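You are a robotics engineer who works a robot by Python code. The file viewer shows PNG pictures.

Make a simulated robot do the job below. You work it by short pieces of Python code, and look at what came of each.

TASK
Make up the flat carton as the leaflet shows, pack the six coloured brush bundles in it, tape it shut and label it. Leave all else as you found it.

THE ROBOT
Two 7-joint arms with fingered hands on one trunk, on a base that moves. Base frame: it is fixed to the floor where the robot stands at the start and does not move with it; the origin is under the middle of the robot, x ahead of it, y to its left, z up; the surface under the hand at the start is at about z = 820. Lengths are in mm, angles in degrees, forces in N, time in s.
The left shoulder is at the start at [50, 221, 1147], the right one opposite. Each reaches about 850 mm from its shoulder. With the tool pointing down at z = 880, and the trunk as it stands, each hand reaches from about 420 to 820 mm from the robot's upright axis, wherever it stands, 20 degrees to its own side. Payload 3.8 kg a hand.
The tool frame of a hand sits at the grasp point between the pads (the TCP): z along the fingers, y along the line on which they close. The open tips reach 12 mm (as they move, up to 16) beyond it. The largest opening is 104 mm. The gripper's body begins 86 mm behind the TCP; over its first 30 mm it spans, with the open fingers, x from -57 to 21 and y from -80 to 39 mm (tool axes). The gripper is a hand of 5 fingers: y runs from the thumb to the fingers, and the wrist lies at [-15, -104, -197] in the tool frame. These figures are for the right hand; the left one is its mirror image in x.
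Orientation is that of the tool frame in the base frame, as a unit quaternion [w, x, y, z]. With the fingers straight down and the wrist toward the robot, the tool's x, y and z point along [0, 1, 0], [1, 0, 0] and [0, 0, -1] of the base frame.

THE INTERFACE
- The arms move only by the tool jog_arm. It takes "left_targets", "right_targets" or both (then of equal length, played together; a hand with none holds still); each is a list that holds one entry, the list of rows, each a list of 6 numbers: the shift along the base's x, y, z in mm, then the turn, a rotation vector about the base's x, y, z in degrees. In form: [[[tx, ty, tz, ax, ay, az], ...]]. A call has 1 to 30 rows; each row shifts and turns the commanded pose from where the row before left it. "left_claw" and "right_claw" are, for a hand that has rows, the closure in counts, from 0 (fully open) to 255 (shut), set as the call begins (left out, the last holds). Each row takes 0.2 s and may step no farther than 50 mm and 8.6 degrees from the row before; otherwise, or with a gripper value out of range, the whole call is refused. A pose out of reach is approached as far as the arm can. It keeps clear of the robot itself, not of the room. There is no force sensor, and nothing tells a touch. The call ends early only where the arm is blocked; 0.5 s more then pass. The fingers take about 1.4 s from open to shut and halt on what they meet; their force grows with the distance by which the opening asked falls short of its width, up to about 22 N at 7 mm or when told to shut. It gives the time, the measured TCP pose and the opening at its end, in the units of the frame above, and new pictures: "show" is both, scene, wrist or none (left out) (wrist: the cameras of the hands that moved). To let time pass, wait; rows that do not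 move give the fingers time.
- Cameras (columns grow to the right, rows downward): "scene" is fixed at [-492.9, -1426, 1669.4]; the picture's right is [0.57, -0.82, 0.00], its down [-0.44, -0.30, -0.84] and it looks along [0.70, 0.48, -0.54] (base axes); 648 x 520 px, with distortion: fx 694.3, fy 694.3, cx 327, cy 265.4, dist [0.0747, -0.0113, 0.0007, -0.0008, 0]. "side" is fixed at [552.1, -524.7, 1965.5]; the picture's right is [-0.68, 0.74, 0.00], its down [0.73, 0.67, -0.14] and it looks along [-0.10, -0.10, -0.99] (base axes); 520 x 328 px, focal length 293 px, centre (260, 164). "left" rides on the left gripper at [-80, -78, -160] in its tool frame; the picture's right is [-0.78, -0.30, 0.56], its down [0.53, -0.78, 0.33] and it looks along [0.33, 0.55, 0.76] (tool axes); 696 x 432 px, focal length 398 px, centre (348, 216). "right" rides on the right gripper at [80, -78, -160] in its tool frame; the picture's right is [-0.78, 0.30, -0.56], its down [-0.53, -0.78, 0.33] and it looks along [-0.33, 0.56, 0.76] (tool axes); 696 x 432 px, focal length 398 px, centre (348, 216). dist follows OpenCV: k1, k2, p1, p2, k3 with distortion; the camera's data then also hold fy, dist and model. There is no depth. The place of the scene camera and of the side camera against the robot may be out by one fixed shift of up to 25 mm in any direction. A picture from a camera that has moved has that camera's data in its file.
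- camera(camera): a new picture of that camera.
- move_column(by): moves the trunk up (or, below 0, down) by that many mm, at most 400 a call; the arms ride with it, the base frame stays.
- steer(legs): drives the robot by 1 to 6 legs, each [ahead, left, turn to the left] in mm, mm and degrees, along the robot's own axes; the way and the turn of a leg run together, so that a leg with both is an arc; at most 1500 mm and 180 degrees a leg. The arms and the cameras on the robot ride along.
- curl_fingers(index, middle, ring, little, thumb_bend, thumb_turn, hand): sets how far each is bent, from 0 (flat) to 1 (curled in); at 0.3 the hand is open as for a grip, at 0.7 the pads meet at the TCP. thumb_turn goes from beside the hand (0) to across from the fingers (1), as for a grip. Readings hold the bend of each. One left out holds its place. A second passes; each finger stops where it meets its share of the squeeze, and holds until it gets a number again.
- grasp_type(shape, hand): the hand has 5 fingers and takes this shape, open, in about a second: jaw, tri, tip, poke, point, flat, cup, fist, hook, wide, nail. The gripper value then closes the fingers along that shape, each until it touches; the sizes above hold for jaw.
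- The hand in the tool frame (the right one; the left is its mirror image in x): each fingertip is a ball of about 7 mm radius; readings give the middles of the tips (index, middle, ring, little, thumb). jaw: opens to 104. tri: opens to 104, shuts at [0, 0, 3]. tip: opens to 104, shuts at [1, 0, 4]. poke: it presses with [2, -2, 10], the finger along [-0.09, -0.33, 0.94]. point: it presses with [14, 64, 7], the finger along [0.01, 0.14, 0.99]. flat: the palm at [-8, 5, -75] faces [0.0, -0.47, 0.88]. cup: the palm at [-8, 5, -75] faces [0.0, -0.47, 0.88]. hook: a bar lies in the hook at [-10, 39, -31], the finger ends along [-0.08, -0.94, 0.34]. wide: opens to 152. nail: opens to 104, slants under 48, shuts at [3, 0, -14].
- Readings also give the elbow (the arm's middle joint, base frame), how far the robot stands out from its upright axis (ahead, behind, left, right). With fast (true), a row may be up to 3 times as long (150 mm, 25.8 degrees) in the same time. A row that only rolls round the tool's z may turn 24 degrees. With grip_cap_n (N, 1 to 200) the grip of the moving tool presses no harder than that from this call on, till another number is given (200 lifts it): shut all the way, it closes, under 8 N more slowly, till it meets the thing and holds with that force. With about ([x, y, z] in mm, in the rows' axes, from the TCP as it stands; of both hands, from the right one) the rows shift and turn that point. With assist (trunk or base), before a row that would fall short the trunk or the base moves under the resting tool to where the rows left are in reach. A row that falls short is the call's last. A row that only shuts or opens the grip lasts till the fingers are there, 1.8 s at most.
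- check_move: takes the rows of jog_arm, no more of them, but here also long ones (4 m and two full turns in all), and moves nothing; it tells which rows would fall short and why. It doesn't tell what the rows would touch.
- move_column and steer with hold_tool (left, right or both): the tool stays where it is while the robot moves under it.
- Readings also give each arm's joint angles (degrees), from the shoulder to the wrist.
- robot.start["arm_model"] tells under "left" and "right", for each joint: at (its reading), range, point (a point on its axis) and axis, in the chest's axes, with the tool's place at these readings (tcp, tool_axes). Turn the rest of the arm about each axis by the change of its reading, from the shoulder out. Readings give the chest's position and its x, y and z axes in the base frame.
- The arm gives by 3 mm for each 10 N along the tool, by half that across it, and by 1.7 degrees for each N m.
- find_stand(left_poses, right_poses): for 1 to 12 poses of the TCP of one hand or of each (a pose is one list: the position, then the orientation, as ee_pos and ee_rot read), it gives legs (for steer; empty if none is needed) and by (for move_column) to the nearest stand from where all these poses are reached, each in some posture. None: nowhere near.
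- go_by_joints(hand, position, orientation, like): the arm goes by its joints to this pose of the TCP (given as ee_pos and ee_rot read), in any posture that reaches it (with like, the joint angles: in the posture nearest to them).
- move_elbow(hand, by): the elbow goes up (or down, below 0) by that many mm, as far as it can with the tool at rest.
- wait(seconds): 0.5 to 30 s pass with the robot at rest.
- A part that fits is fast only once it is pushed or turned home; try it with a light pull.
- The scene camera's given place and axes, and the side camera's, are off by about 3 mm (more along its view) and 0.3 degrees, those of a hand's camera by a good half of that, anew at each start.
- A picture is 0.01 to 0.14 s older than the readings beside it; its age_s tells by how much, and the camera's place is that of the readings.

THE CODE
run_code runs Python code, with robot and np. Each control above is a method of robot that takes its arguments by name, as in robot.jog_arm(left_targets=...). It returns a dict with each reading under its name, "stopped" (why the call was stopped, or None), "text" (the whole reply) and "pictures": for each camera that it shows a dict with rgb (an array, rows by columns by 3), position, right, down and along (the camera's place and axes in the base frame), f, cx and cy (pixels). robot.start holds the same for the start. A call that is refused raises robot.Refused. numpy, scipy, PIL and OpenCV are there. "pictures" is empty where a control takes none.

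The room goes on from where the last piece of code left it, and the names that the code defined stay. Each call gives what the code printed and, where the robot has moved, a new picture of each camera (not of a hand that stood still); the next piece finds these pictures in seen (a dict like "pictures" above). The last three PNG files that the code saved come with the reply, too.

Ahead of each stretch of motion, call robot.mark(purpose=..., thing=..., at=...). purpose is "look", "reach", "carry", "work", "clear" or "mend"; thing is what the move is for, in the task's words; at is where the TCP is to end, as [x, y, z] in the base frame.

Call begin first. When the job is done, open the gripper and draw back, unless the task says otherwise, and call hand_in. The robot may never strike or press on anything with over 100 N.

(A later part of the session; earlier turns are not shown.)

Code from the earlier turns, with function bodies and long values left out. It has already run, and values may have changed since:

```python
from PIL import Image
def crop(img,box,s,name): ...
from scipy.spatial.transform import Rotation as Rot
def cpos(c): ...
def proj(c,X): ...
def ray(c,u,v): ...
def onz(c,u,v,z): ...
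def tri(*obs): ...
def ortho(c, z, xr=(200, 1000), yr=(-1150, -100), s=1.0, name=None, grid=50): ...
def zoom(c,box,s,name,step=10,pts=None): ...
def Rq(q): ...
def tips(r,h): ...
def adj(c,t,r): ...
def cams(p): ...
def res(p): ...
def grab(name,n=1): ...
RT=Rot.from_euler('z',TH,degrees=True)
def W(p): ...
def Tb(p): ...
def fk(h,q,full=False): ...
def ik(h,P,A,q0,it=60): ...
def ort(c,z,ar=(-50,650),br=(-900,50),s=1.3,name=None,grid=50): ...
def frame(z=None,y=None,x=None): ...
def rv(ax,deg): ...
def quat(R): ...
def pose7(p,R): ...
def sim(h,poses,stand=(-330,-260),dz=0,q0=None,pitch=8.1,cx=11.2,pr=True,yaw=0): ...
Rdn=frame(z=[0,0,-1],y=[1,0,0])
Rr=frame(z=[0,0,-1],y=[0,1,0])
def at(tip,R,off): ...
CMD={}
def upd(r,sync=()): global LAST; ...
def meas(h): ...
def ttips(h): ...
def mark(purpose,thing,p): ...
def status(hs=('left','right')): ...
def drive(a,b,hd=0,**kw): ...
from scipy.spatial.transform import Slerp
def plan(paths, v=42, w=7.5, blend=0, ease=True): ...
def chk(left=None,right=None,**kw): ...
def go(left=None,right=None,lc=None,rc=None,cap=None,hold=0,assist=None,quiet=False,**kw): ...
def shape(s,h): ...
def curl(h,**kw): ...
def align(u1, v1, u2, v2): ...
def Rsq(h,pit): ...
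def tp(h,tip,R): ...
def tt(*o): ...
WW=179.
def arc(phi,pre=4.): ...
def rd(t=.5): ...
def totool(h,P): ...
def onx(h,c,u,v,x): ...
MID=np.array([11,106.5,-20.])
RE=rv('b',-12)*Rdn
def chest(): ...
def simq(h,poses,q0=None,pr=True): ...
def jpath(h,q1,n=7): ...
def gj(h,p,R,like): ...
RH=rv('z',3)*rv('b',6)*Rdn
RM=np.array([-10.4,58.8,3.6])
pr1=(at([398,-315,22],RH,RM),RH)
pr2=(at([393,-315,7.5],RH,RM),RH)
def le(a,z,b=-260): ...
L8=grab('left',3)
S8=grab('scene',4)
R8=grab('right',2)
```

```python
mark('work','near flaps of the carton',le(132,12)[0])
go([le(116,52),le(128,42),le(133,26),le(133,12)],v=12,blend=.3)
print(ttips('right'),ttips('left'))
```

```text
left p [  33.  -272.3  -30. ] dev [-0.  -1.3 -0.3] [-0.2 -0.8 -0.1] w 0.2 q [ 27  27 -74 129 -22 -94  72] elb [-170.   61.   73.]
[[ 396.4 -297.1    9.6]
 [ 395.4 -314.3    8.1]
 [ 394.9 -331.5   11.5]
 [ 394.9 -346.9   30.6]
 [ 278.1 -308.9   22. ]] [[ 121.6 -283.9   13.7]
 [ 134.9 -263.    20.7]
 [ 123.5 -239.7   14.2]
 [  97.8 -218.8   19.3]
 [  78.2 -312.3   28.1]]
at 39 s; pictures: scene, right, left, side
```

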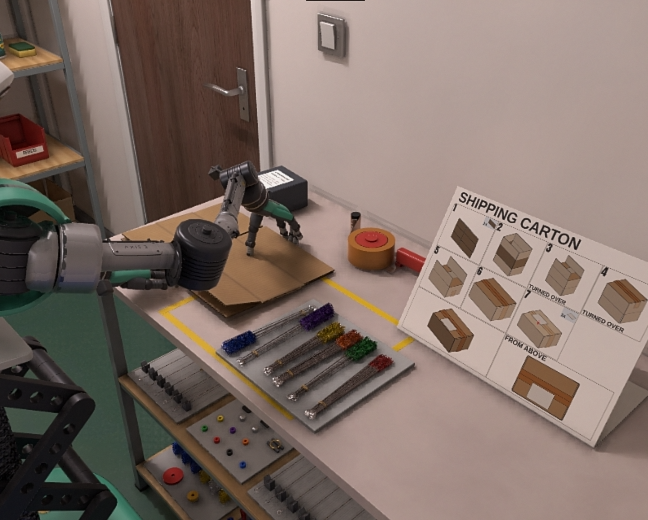

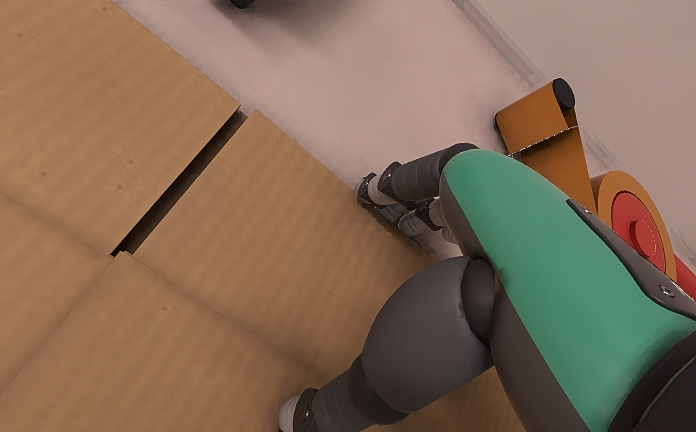

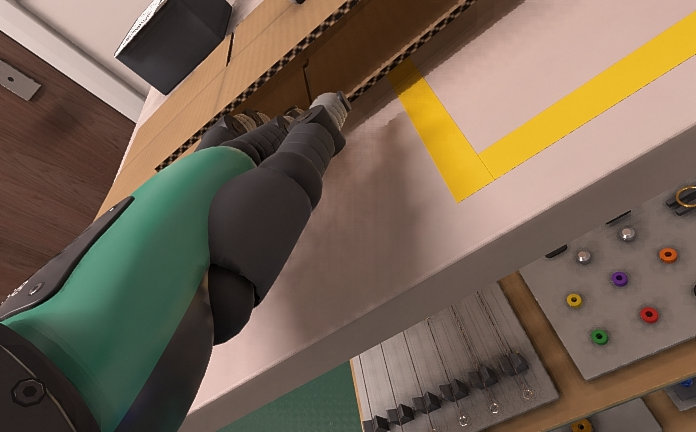

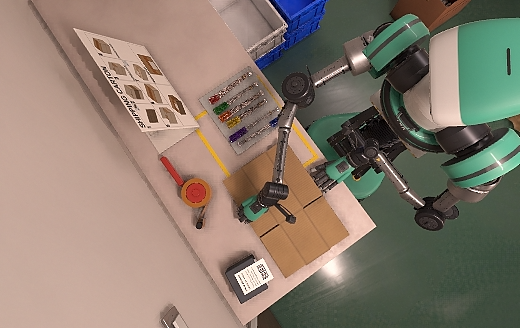

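```python
rd(); status(); print(ttips('left'))
L9=grab('left',3); S9=grab('scene',4); D9=grab('side',3)
zoom(L9,(130,0,520,200),3.4,'a.png',pts=list(W(ttips('left')))); zoom(S9,(110,190,345,330),5,'b.png'); zoom(D9,(210,125,370,290),6,'c.png')
```

```text
left p [  36.  -272.3  -28.9] dev [ 3.  -1.3  0.8] [-0.2 -0.8 -0.1] w 96.0 q [ 27  27 -74 129 -22 -94  72] elb [-170.   61.   73.]
right p [ 335.4 -306.3   17. ] dev [ 1.   1.4 -0.2] [-0.  -0.4  0. ] w 97.0 q [ 78  16 -76  66  46 -68  48] elb [   8. -544.  239.]
[[ 124.5 -284.7   16.1]
 [ 135.  -261.5   11.4]
 [ 126.5 -239.7   15.5]
 [ 100.2 -217.8   19.4]
 [  81.2 -312.3   29.2]]
at 43 s; pictures: scene, right, left, side, a.png, b.png, c.png
```

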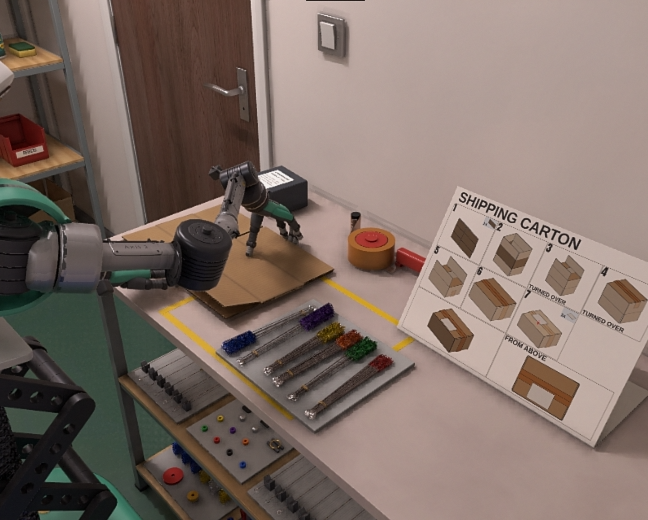

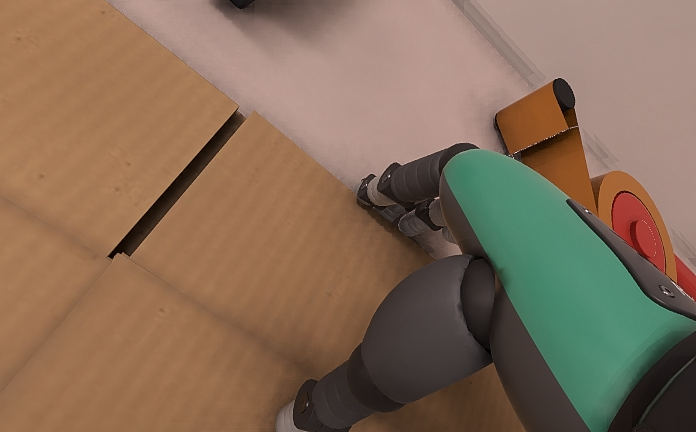

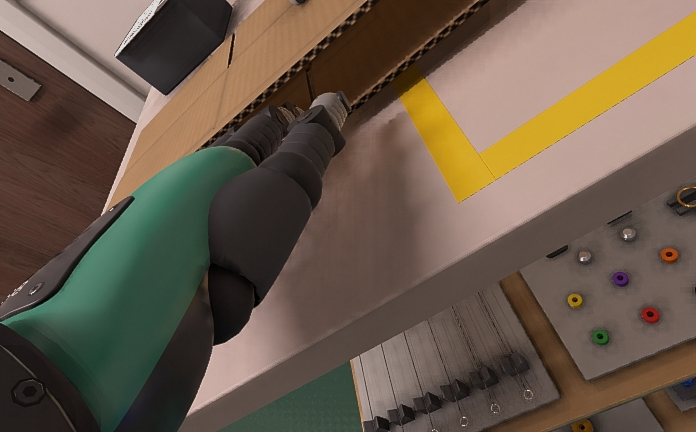

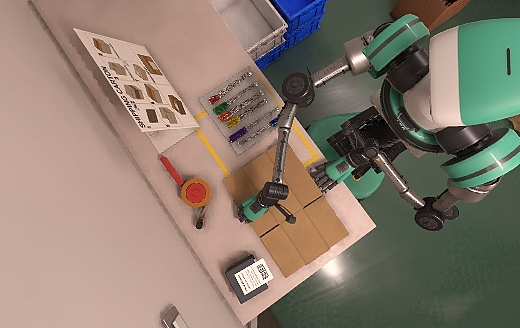

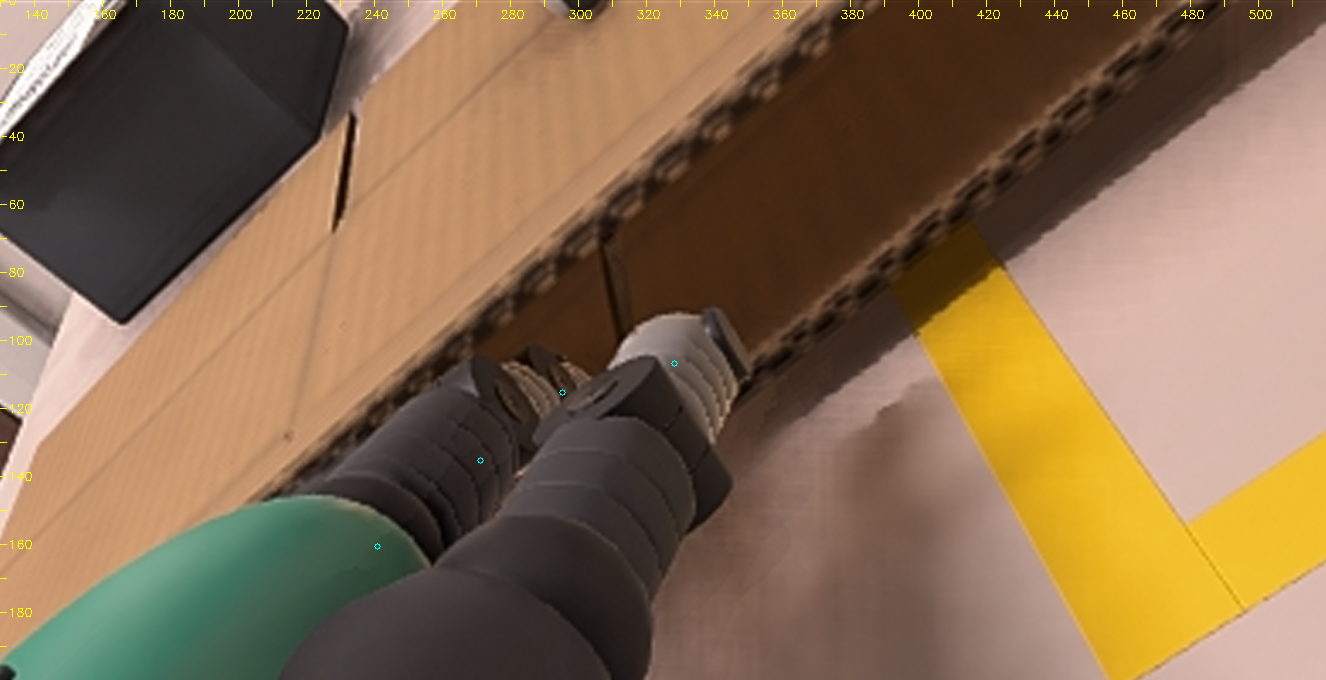

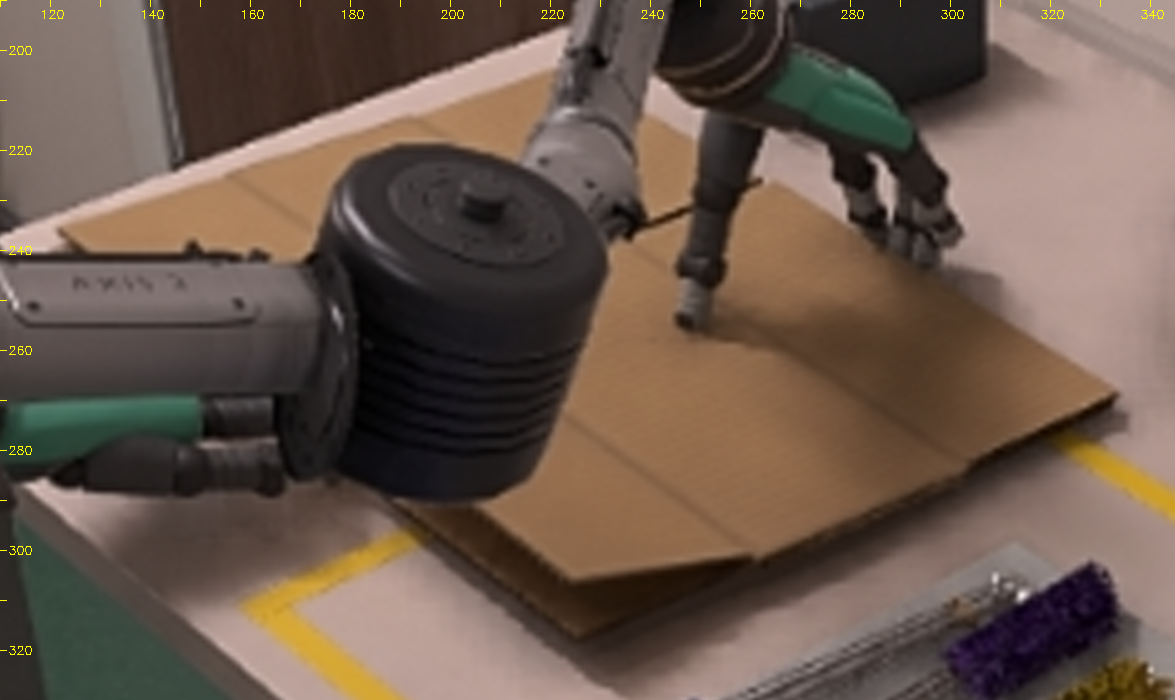

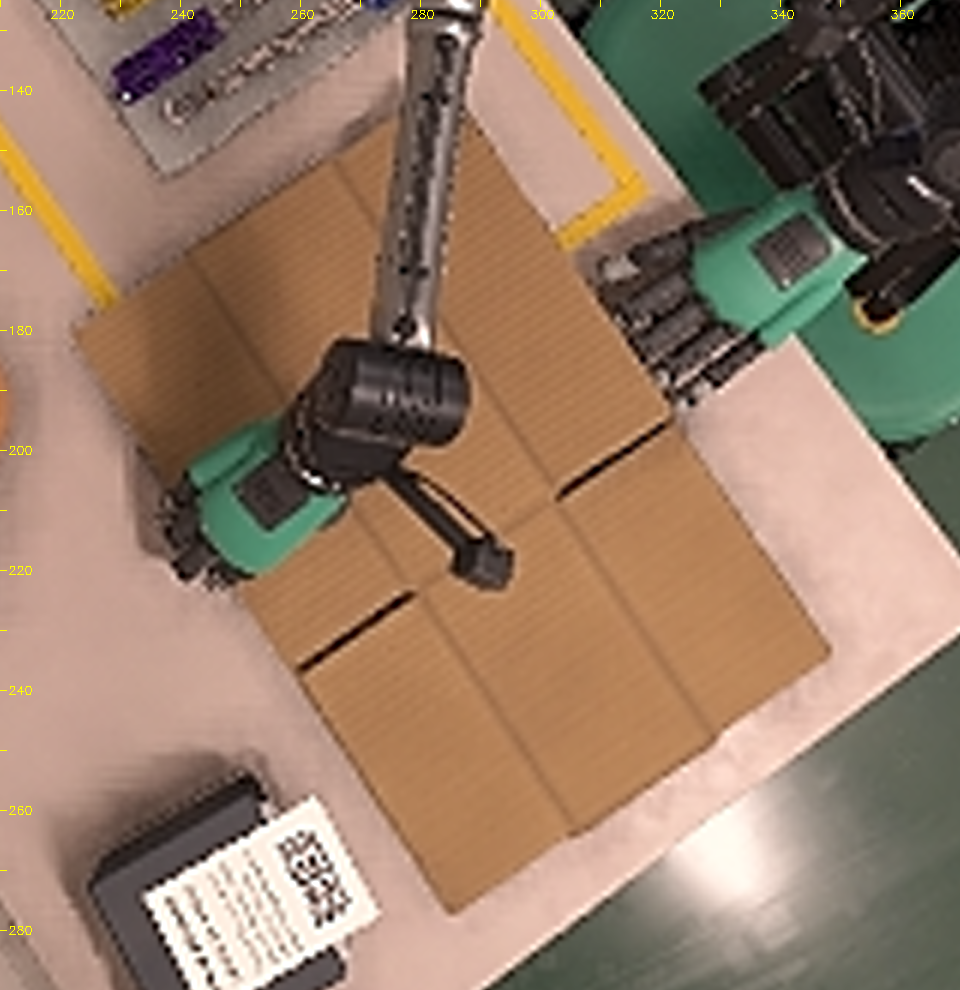

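```python
tt((S9,332.5,269),(D9,222,180)); tt((S9,261,301.5),(D9,265,151.5)); tt((S9,303,283.5),(D9,241.5,167.5)); tt((S9,121.5,236),(D9,348.7,233.5))
for z in(8,10,12,14,16): print(z,Tb(onz(S9,226,317,820+z)))
zoom(S9,(200,260,340,330),9,'a.png')
TH_=np.array([0,-59.3,2.2])
def Rth(tilt,yaw): return rv('z',yaw)*rv('a',tilt)*Rr
RT1=Rth(35,-30); print(RT1.as_matrix().round(2).tolist())
def rt(p,R=None): R=RT1 if R is None else R; return (at(p,R,TH_),R)
simq('right',[rt([200,-500,10]),rt([200,-440,125]),rt([200,-305,165]),rt([200,-250,150])])
p,R=rt([200,-492,8]); print(p+R.apply([[80,-78,-160],[-10,59,4],[0,-50,-100]]))
```

```text
[ 381.1 -479.1   11.7] [2.1, 2.1]
[ 181.9 -475.2   16.9] [1.1, 1.1]
[ 293.2 -477.3   11.7] [0.2, 0.2]
[105.8 -40.3  16.6] [0.4, 0.4]
8 [ 103.7 -459.1    8. ]
10 [ 102.2 -461.4   10. ]
12 [ 100.8 -463.7   12. ]
14 [  99.3 -466.    14. ]
16 [  97.8 -468.3   16. ]
[[-0.87, 0.41, 0.29], [0.5, 0.71, 0.5], [-0.0, 0.57, -0.82]]
r [ 224. -459.   46.] q [ 24  49 -19  94 112 -49 -68] err 0 0 elb [-186. -703.  141.] wr [ 137. -639.  148.]
r [ 224. -399.  161.] q [ 35  47 -19 106  97 -51 -40] err 0 0 elb [-150. -698.  156.] wr [ 137. -579.  263.]
r [ 224. -264.  201.] q [ 51  35 -37 109  74 -48 -15] err 0 0 elb [ -81. -645.  161.] wr [ 137. -444.  303.]
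r [ 224. -209.  186.] q [ 53  28 -43 106  65 -46  -9] err 0 0 elb [ -65. -611.  153.] wr [ 137. -389.  288.]
[[  76.5 -545.8  130.1]
 [ 257.6 -412.2   74.4]
 [ 174.5 -536.2   97.1]]
at 43 s; pictures: a.png
```

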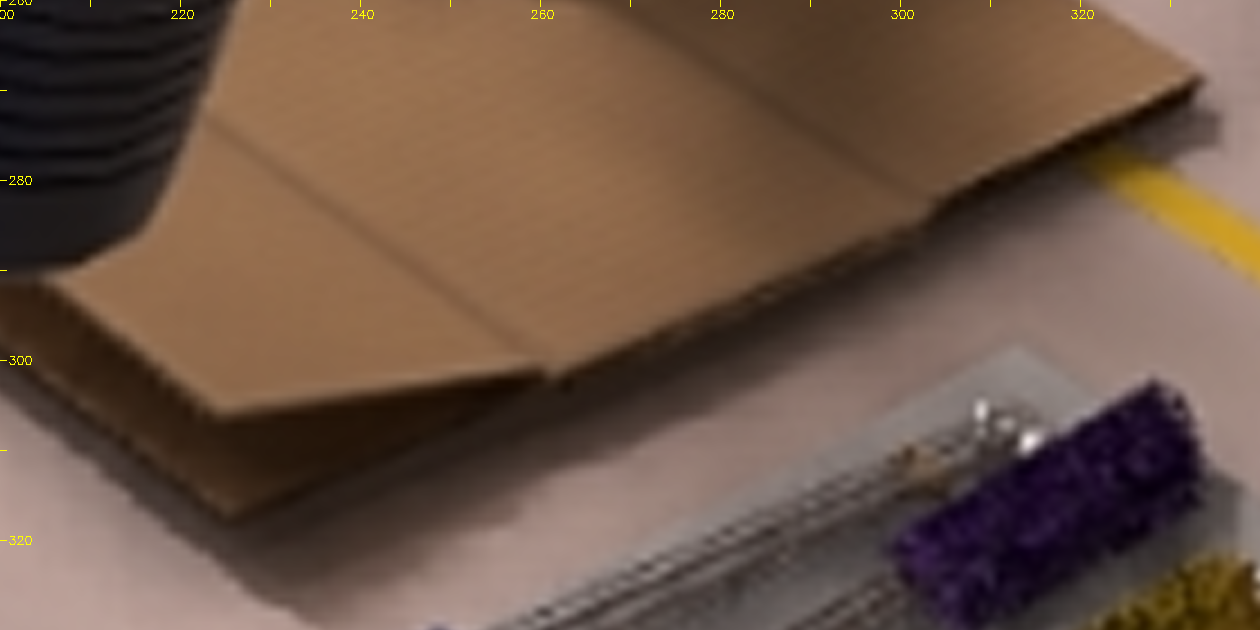

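```python
p0,Rc0=CMD['right']; m2=Slerp([0,1],Rot.concatenate([Rc0,RT1]))
pt=rt([200,-497,16])
PR=[(p0+[8,0,45],m2(.05)),((p0+pt[0])/2+[0,0,65],m2(.6)),(pt[0]+[0,-3,30],m2(1)),pt]
mark('reach','right fold of the carton',pt[0])
go([le(132,10)]*4,PR,blend=.8)
print(ttips('right')[4],ttips('left'))
```

```text
left p [  34.7 -272.4  -32.2] dev [ 2.7 -1.4 -0.5] [-0.2 -0.5 -0.3] w 96.0 q [ 27  27 -74 129 -22 -94  72] elb [-172.   59.   72.]
right p [ 224.8 -457.5   53.4] dev [ 1.2 -1.5  1.6] [-0.2  0.  -0.1] w 97.8 q [ 40  63 -46  95 136 -37 -78] elb [-169. -739.  211.]
[ 200.1 -499.4   17.6] [[ 123.4 -285.    12.3]
 [ 133.8 -261.4    9.8]
 [ 125.5 -240.    11.7]
 [  99.8 -217.8   16.1]
 [  80.1 -312.5   25.7]]
at 46 s; pictures: scene, right, side
```

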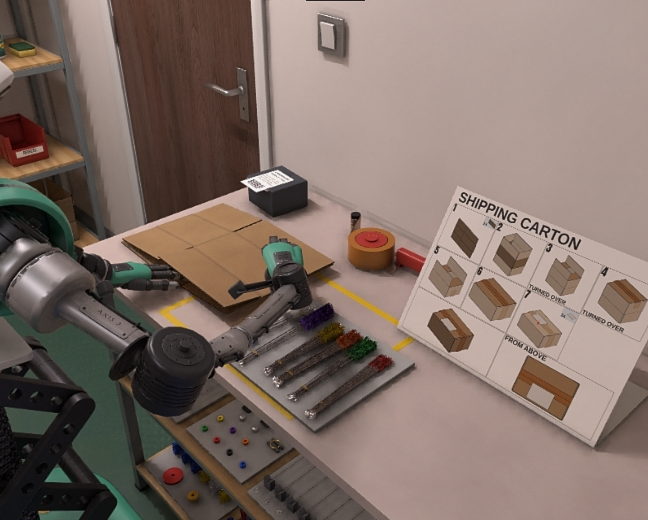

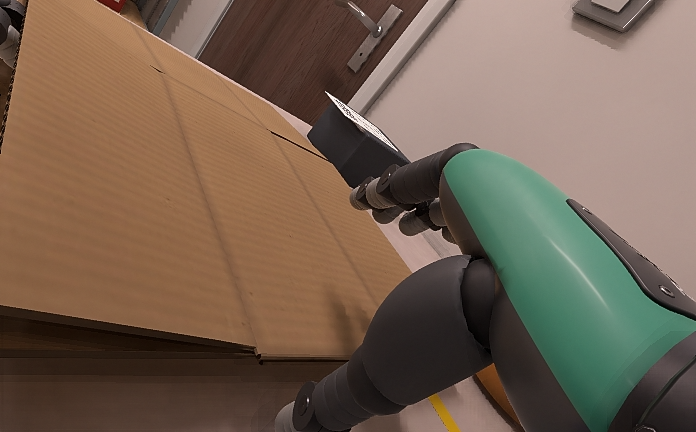

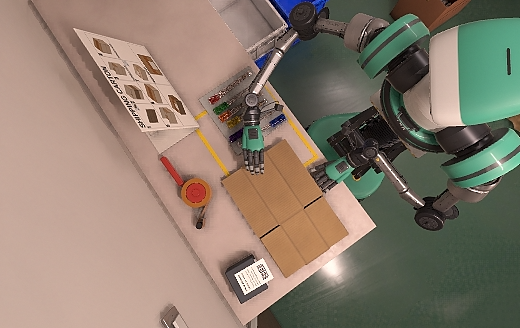

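```python
R10=grab('right',2); S10=grab('scene',3); D10=grab('side',3)
zoom(D10,(210,125,370,290),6,'c.png'); zoom(S10,(110,190,345,330),5,'b.png')
for b in(-474,-476,-478): 
    d=RT.inv().apply(ray(R10,262,356)); o=Tb(cpos(R10)); print(o+d*(b-o[1])/d[1])
```

```text
[ 189.4 -474.    26.4]
[ 186.5 -476.    29.3]
[ 183.6 -478.    32.3]
at 50 s; pictures: c.png, b.png
```

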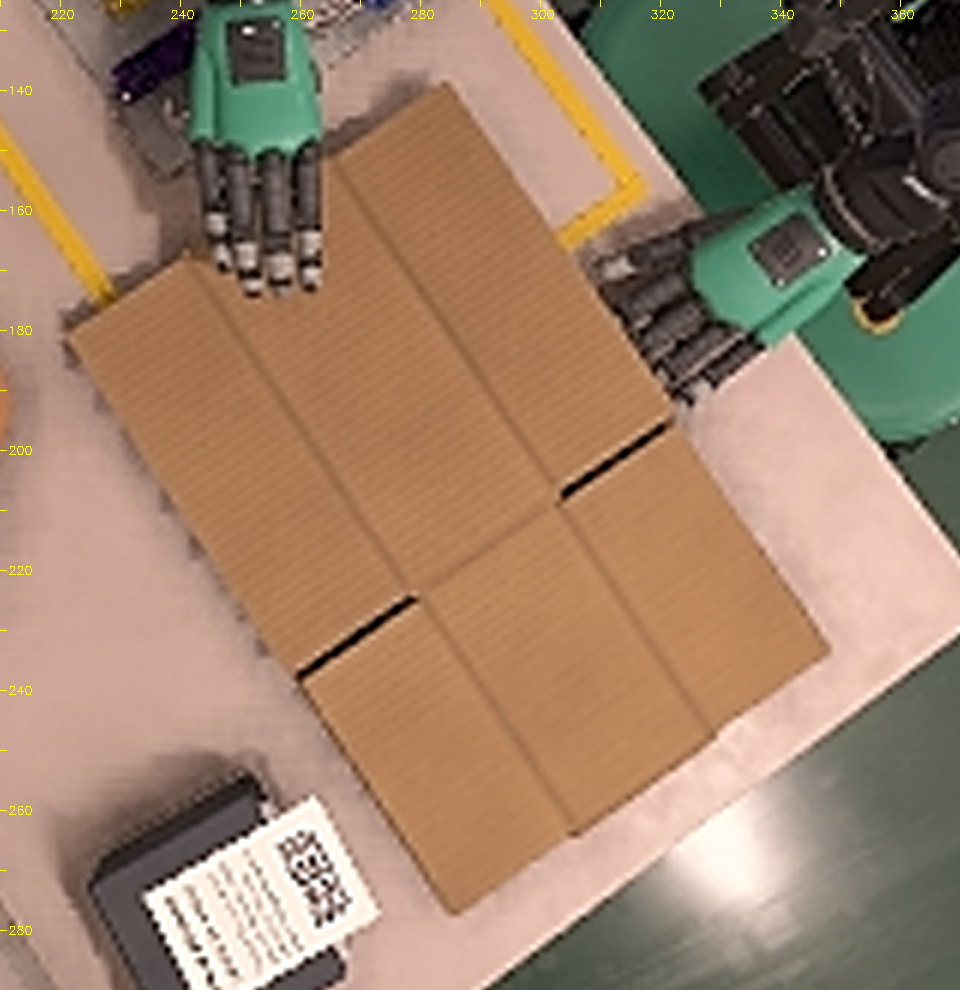

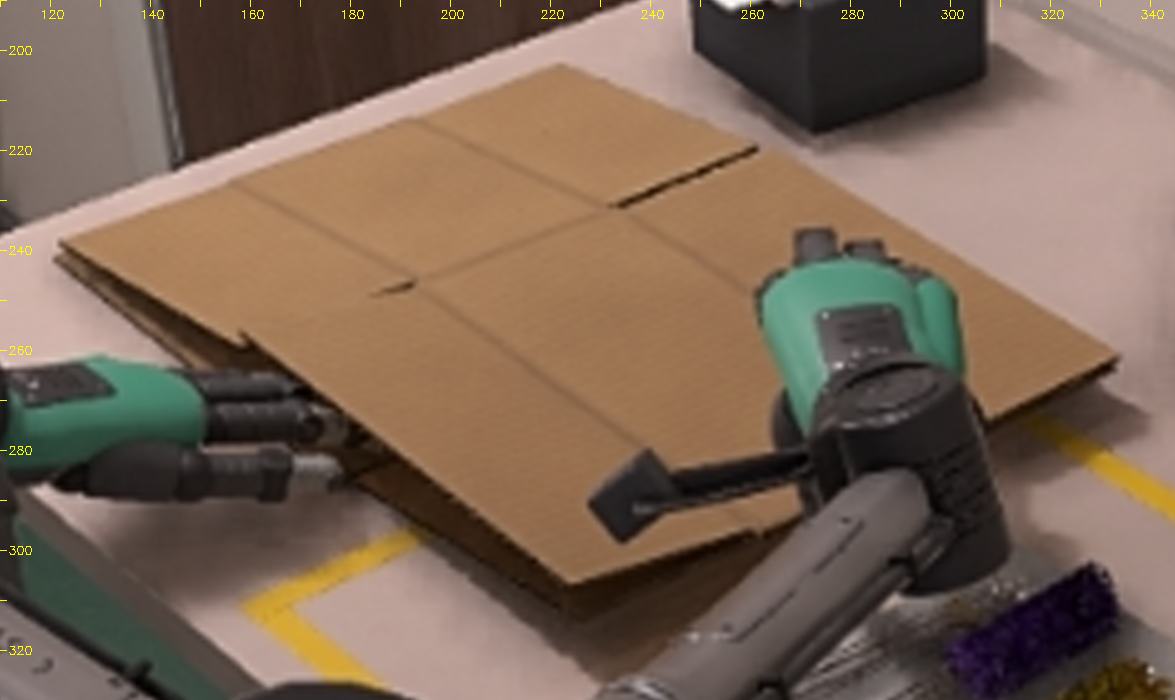

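```python
RT2=Rth(50,-25); BC=-298.5
def arc2(phi,s,a=208):
    f=np.radians(phi); return [a,BC-(WW-s)*np.cos(f)-9.5*np.sin(f),2+(WW-s)*np.sin(f)-9.5*np.cos(f)]
PR=[rt([205,-492,10],RT2),rt([208,-476,11],RT2)]+[rt(arc2(f,s),RT2) for f,s in[(12,6),(20,8),(30,12),(40,16),(50,20),(60,24)]]
mark('work','open the carton',PR[-1][0])
go(right=PR,v=20,blend=.25)
print(ttips('right')[4],ttips('left'))
```

```text
right p [ 222.9 -352.   177.3] dev [-0.5 -0.8 -1. ] [-0.3  0.   0.1] w 97.3 q [ 41  52 -36 104 129 -35 -66] elb [-140. -711.  180.]
[ 206.4 -384.   131.2] [[ 125.2 -283.    13.7]
 [ 134.4 -261.4    9.6]
 [ 125.3 -238.8   11.9]
 [  99.  -217.4   16.2]
 [  80.5 -311.7   25.9]]
at 53 s; pictures: scene, right, side
```

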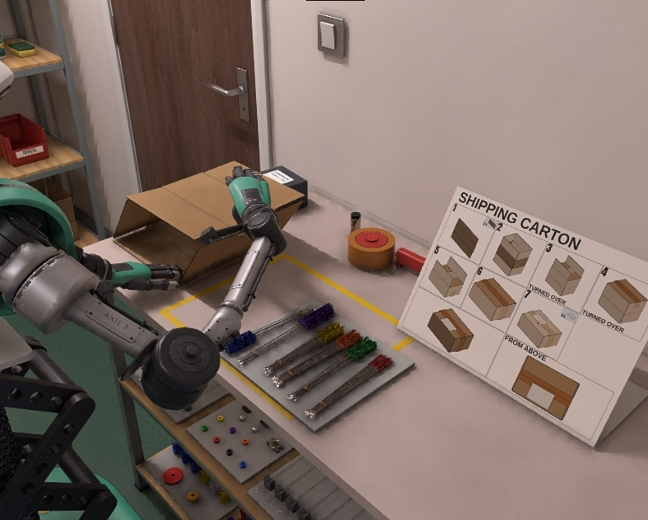

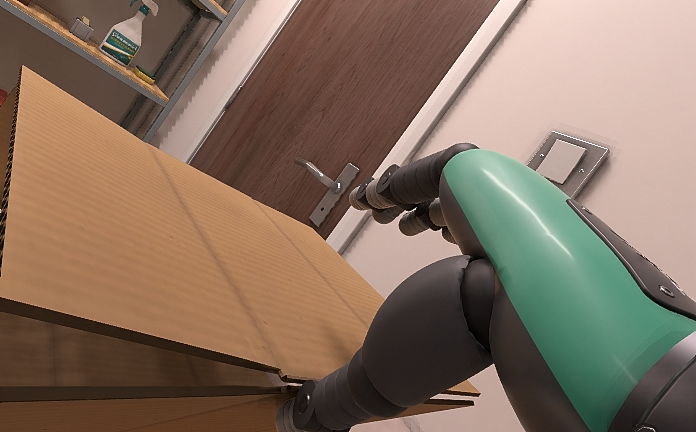

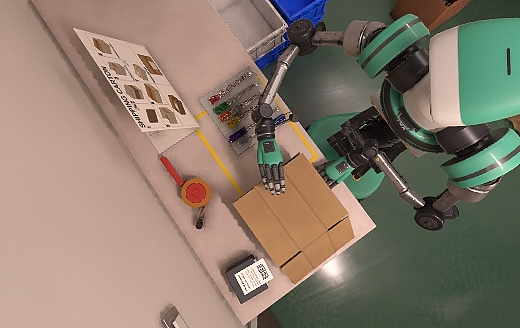

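```python
PR=[rt(arc2(f,s),RT2) for f,s in[(70,26),(80,28),(90,28),(100,28),(112,28)]]
mark('work','open the carton',PR[-1][0])
go(right=PR,v=25,blend=.25)
S11=grab('scene',1); D11=grab('side',1)
zoom(S11,(60,120,345,330),4,'b.png')
print(ttips('right')[4],ttips('left'))
PR=[rt(arc2(f,s),RT2) for f,s in[(100,28),(90,28),(82,28)]]
go(right=PR,v=25,blend=.25)
```

```text
right p [ 222.6 -217.7  191.8] dev [-0.8  0.  -0.6] [-0.3  0.   0.1] w 93.2 q [ 60  42 -59 105 107 -18 -42] elb [ -73. -669.  195.]
[ 206.7 -249.1  147.5] [[ 122.7 -285.4    8.9]
 [ 135.4 -263.5   10. ]
 [ 125.2 -240.7    9.2]
 [  99.  -219.2   13.7]
 [  80.3 -313.5   23.3]]
right p [ 222.2 -297.1  198.5] dev [-1.2 -1.2  1.5] [-0.1 -0.1  0. ] w 93.4 q [ 51  50 -45 106 121 -27 -56] elb [-118. -700.  188.]
at 58 s; pictures: scene, right, left, side, b.png
```

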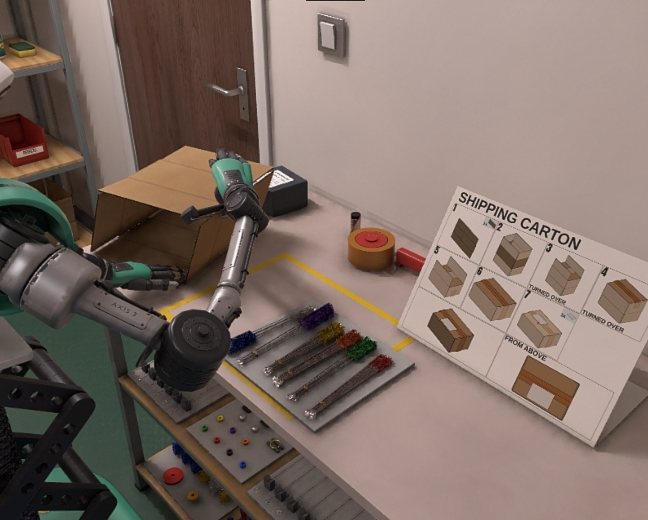

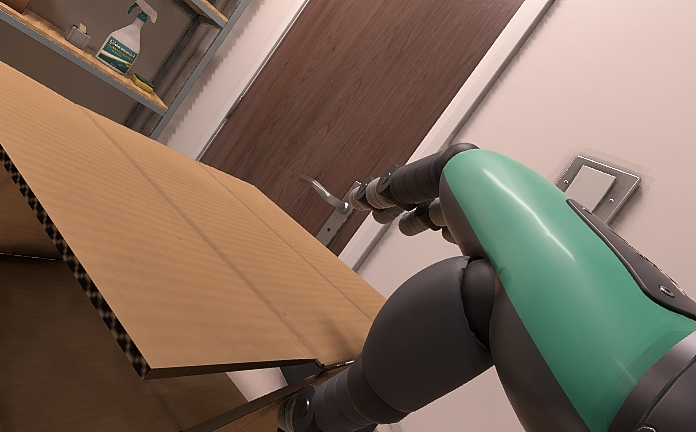

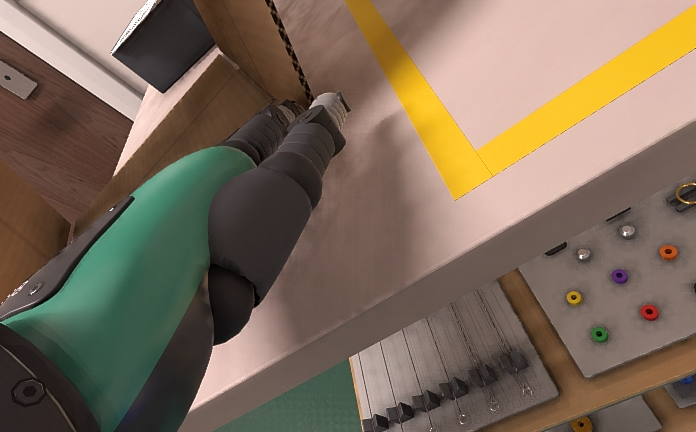

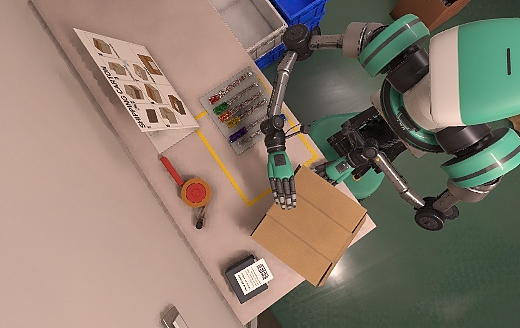

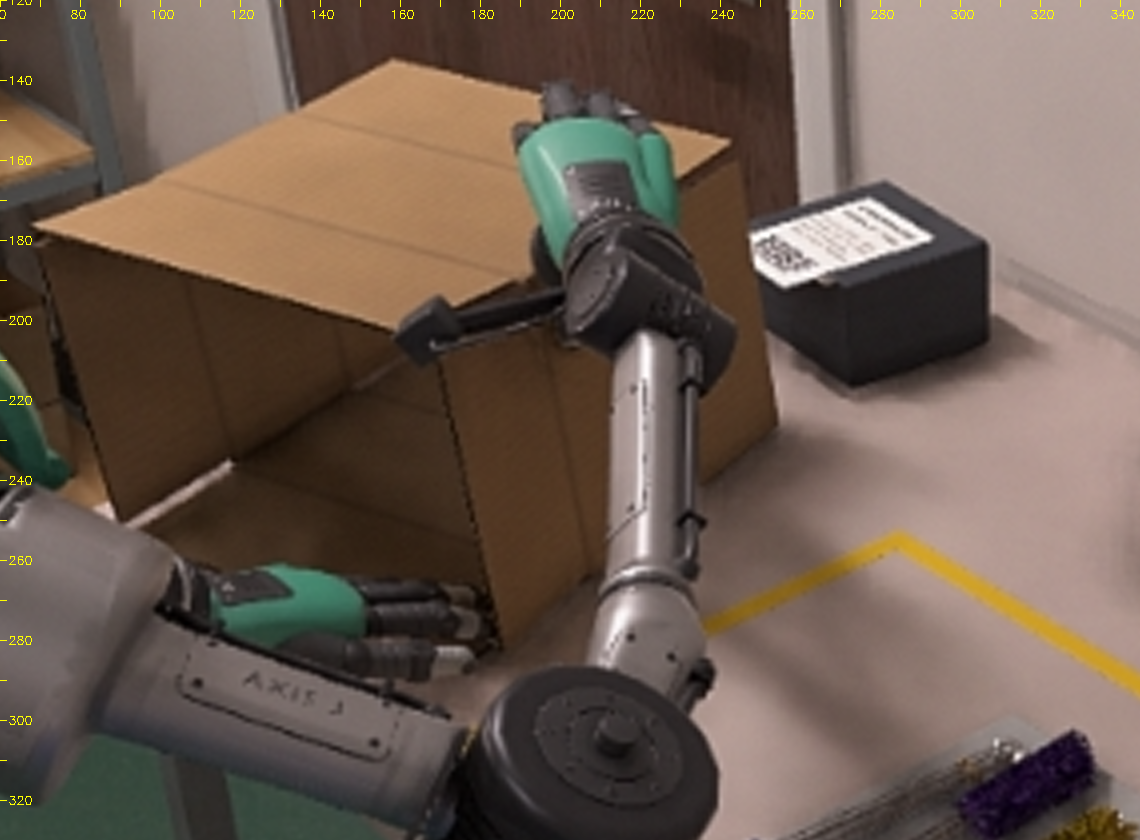

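```python
S12=grab('scene',4); D12=grab('side',4); R12=grab('right',2)
zoom(S12,(70,130,320,310),5,'a.png'); zoom(D12,(235,150,385,300),7,'b.png'); zoom(D11,(235,150,385,300),7,'c.png')
```

```text
at 62 s; pictures: a.png, b.png, c.png
```

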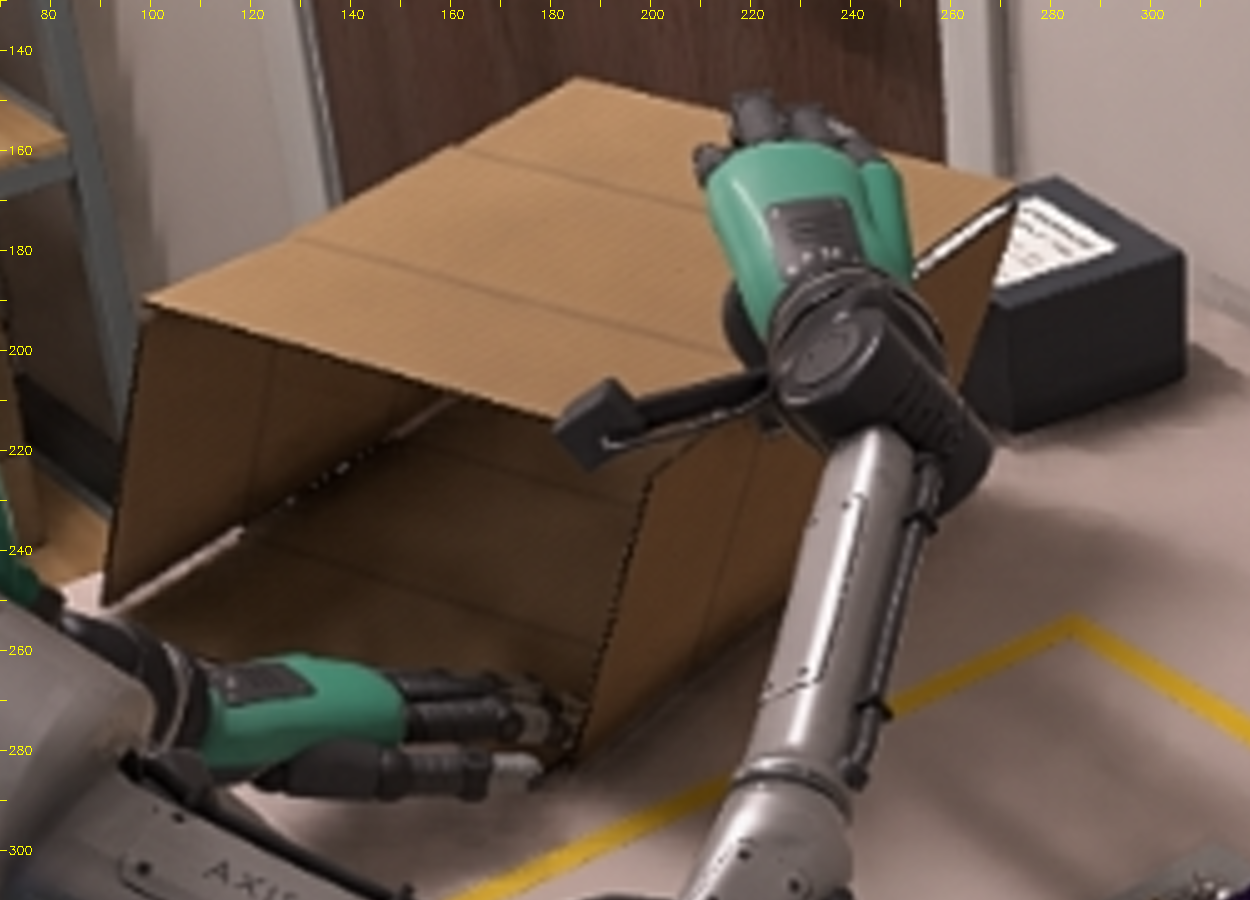

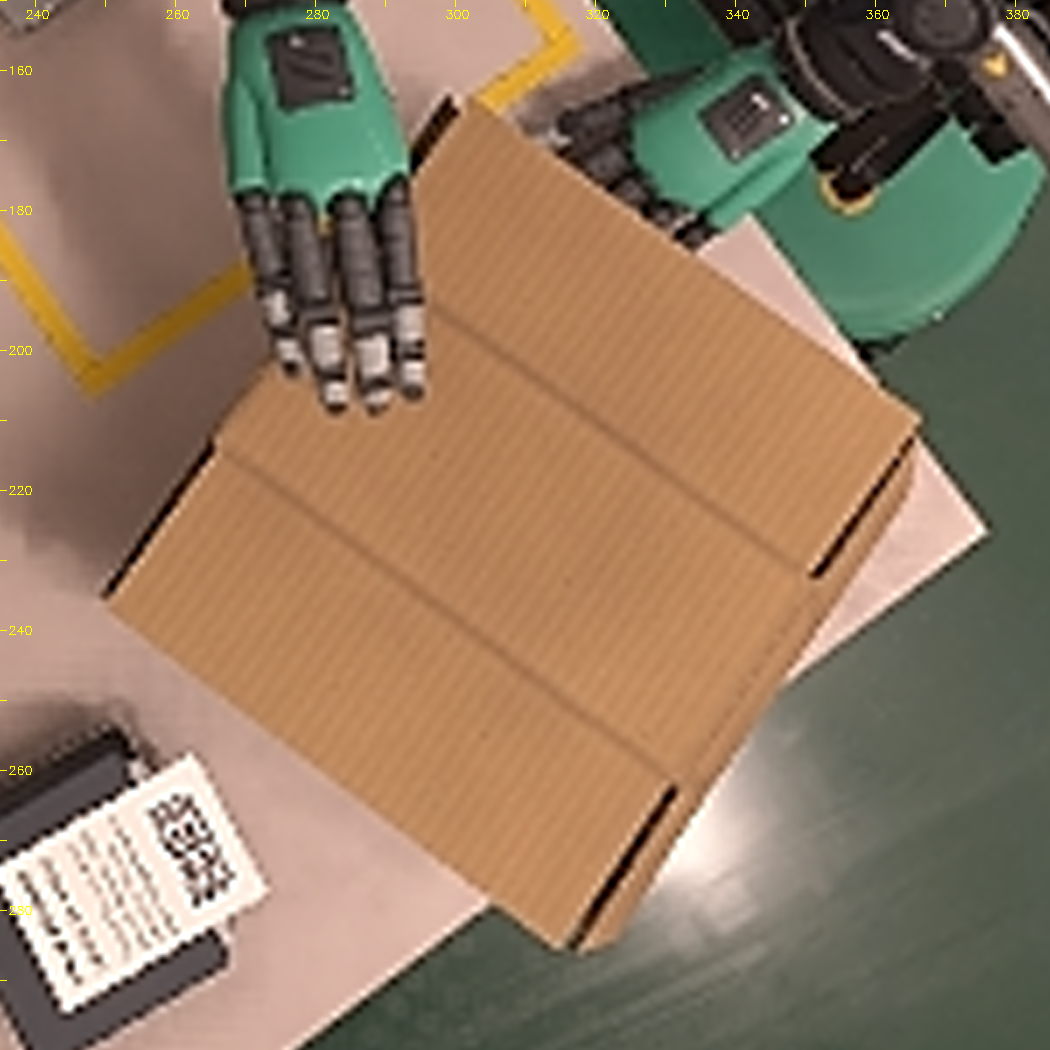

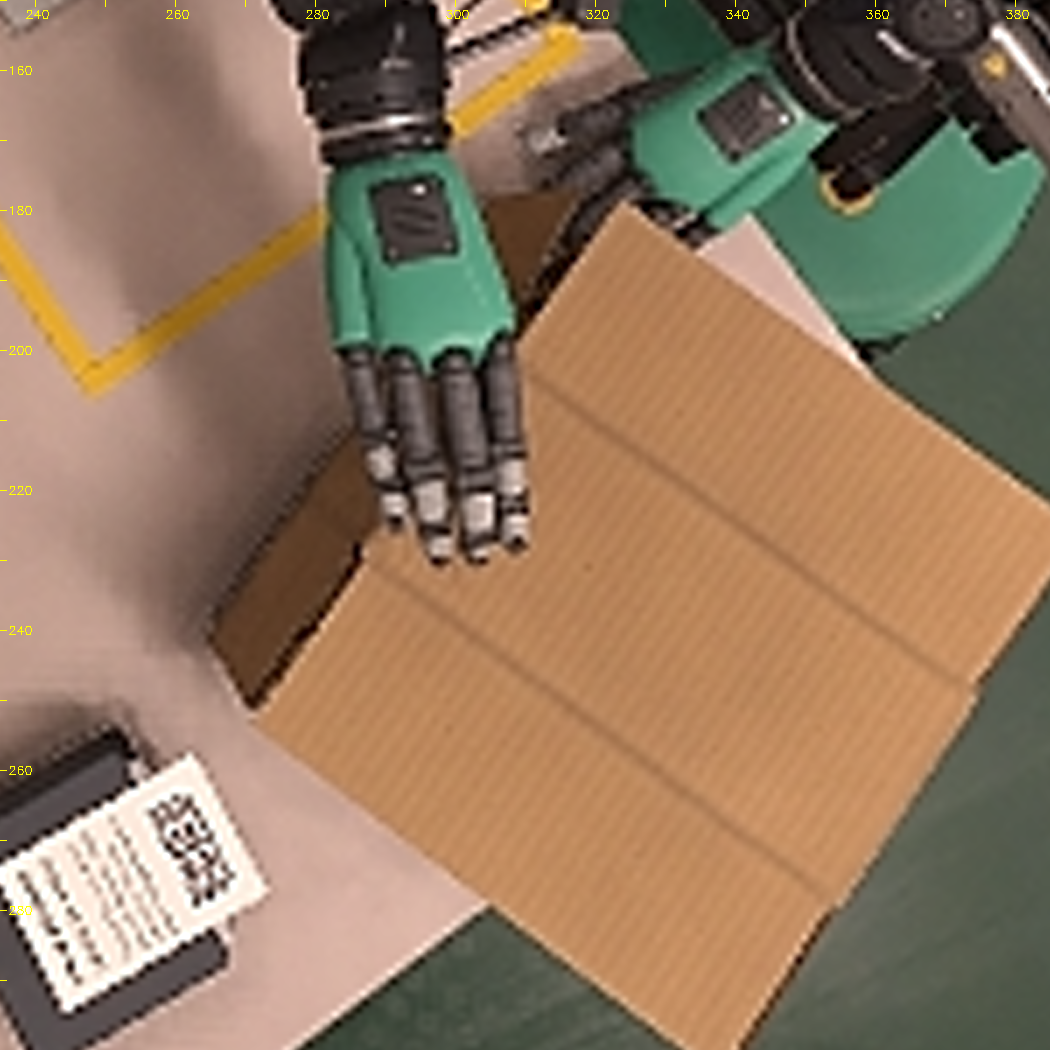

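```python
A=tt((S12,98.5,190),(D12,366,209.5)); B_=tt((S12,185,145.3),(D12,315,285.5)); C=tt((S12,273,167),(D12,250,235.3))
E=tt((S12,128,177.5),(D12,350.5,232.5)); F=tt((S12,160.5,159),(D12,331,262))
print('bottoms',Tb(onz(S12,91,251.5,824)),Tb(onz(S12,185.5,284,824)),Tb(onz(D12,321.7,285.5,824)),Tb(onz(S12,118.5,236,822)))
print('yaw',np.degrees(np.arctan2(*(B_-A)[[1,0]])),np.degrees(np.arctan2(*(C-B_)[[1,0]]))+90)
print('overbent:',tt((S11,237,155.5),(D11,271.5,252)),tt((S11,68.5,176),(D11,388,224)),Tb(onz(S11,254.5,226,823)),Tb(onz(D11,264.5,240.5,823)),Tb(onz(S11,185.5,282,823)))
print(ttips('right'))
```

```text
[  44.3 -108.5  181.9] [0.3, 0.3]
[319.6 -13.4 177.4] [0.1, 0.1]
[ 398.6 -256.6  177.6] [0.5, 0.5]
[128.6 -77.8 173.9] [0.2, 0.2]
[235.  -40.4 174.8] [0.4, 0.4]
bottoms [ 28.7 -37.4   4. ] [ 113.  -298.2    4. ] [299.6  55.2   4. ] [111.7 -11.6   2. ]
yaw 19.06175299122067 17.993032057176393
[ 366.8 -172.7  188.3] [6.2, 6.2]
[ 18.1 -35.1 196.4] [1.7, 1.7]
overbent: [ 366.8 -172.7  188.3] [ 18.1 -35.1 196.4] [ 381.4 -193.6    3. ] [ 379.8 -199.     3. ] [ 118.  -290.2    3. ]
[[ 232.6 -258.5  239.6]
 [ 249.3 -264.4  241.2]
 [ 263.4 -274.6  243.5]
 [ 270.5 -295.8  253.6]
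 [ 206.8 -327.3  154.1]]
at 62 s; pictures: none, as the robot has not moved
```

```python
def cframe(o,yaw):
    u=rv('z',yaw).apply([1,0,0]); l=rv('z',yaw).apply([0,-1,0]); o=np.array(o,float)
    return lambda U,L_,Z: o+u*U+l*L_+np.array([0,0,Z])
CF=cframe([111.7,-11.6,0],18.5)
def arc3(phi,s,U):
    f=np.radians(phi); return CF(U,259+(WW-s)*np.cos(f)+9.5*np.sin(f),2+(WW-s)*np.sin(f)-9.5*np.cos(f))
print(arc3(67.5,11,-10))
PR=[rt(arc3(f,s,U),RT2) for f,s,U in[(58,14,-2),(48,16,8)]]
mark('work','open the carton',PR[-1][0])
go(right=PR,v=20)
```

```text
[ 207.6 -329.7  153.6]
right p [ 254.8 -332.7  162.7] dev [ 1.1 -0.9 -0.9] [-0.2  0.   0. ] w 92.7 q [ 46  45 -39  96 127 -36 -68] elb [-117. -683.  167.]
at 64 s; pictures: scene, right, side
```

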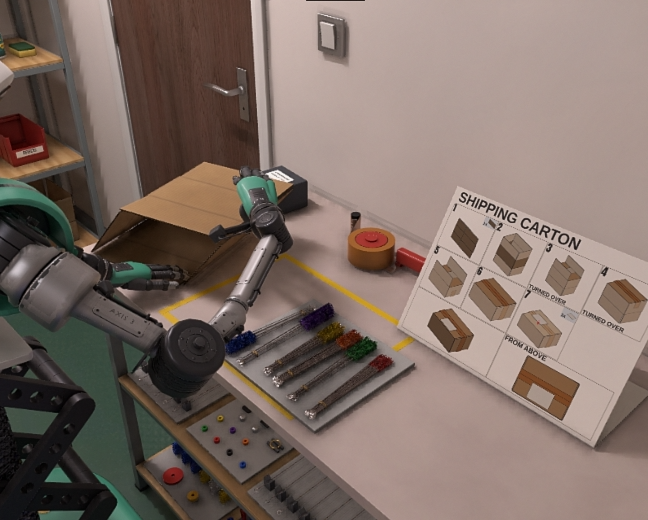

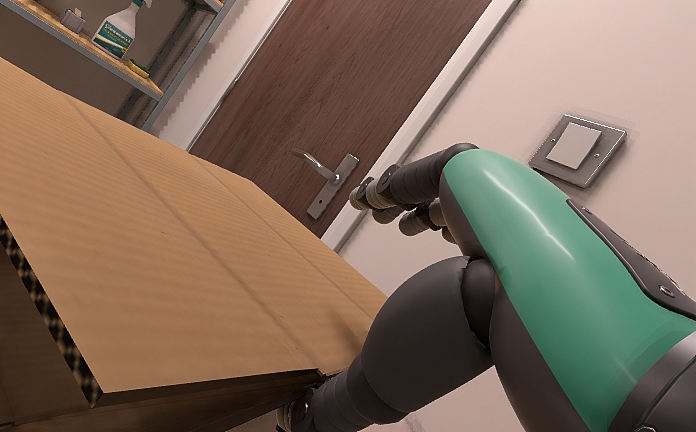

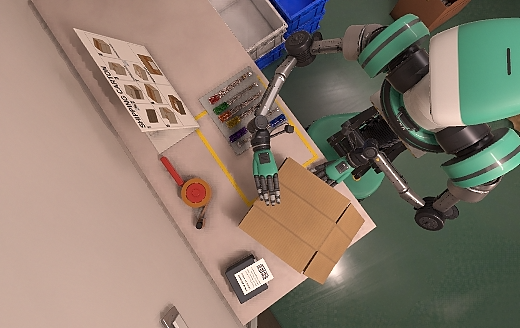

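```python
PR=[rt(arc3(f,s,U),Rth(t,y)) for f,s,U,t,y in[(56,15,2,47,-24),(66,17,-6,42,-21),(77,21,-13,34,-17),(90,24,-18,24,-14)]]
mark('work','open the carton',PR[-1][0])
go([le(132,6.5)]*4,PR,v=22,blend=.25)
print(ttips('right'),ttips('left'))
S13=grab('scene',2); D13=grab('side',2)
zoom(S13,(60,120,310,310),5,'a.png'); zoom(D13,(240,150,400,315),6.5,'b.png')
```

```text
left p [  34.4 -273.8  -34.6] dev [ 2.4 -2.8  0.6] [-0.1 -0.9  0.3] w 0.0 q [ 27  27 -74 129 -23 -94  73] elb [-171.   59.   69.]
right p [ 193.3 -220.7  182.4] dev [ 0.6 -0.4 -0.7] [ 0.1 -0.2  0. ] w 92.1 q [ 78  38 -67 101  99 -45 -26] elb [ -33. -653.  256.]
[[ 199.7 -167.3  202.2]
 [ 217.3 -169.4  202.9]
 [ 233.4 -175.4  206.4]
 [ 245.8 -189.   222.7]
 [ 181.2 -269.6  159.3]] [[ 123.  -283.7    9. ]
 [ 133.3 -262.5    8.6]
 [ 124.6 -240.5   10. ]
 [  98.6 -218.3   13.8]
 [  79.8 -313.5   23.5]]
at 67 s; pictures: scene, right, side, a.png, b.png
```

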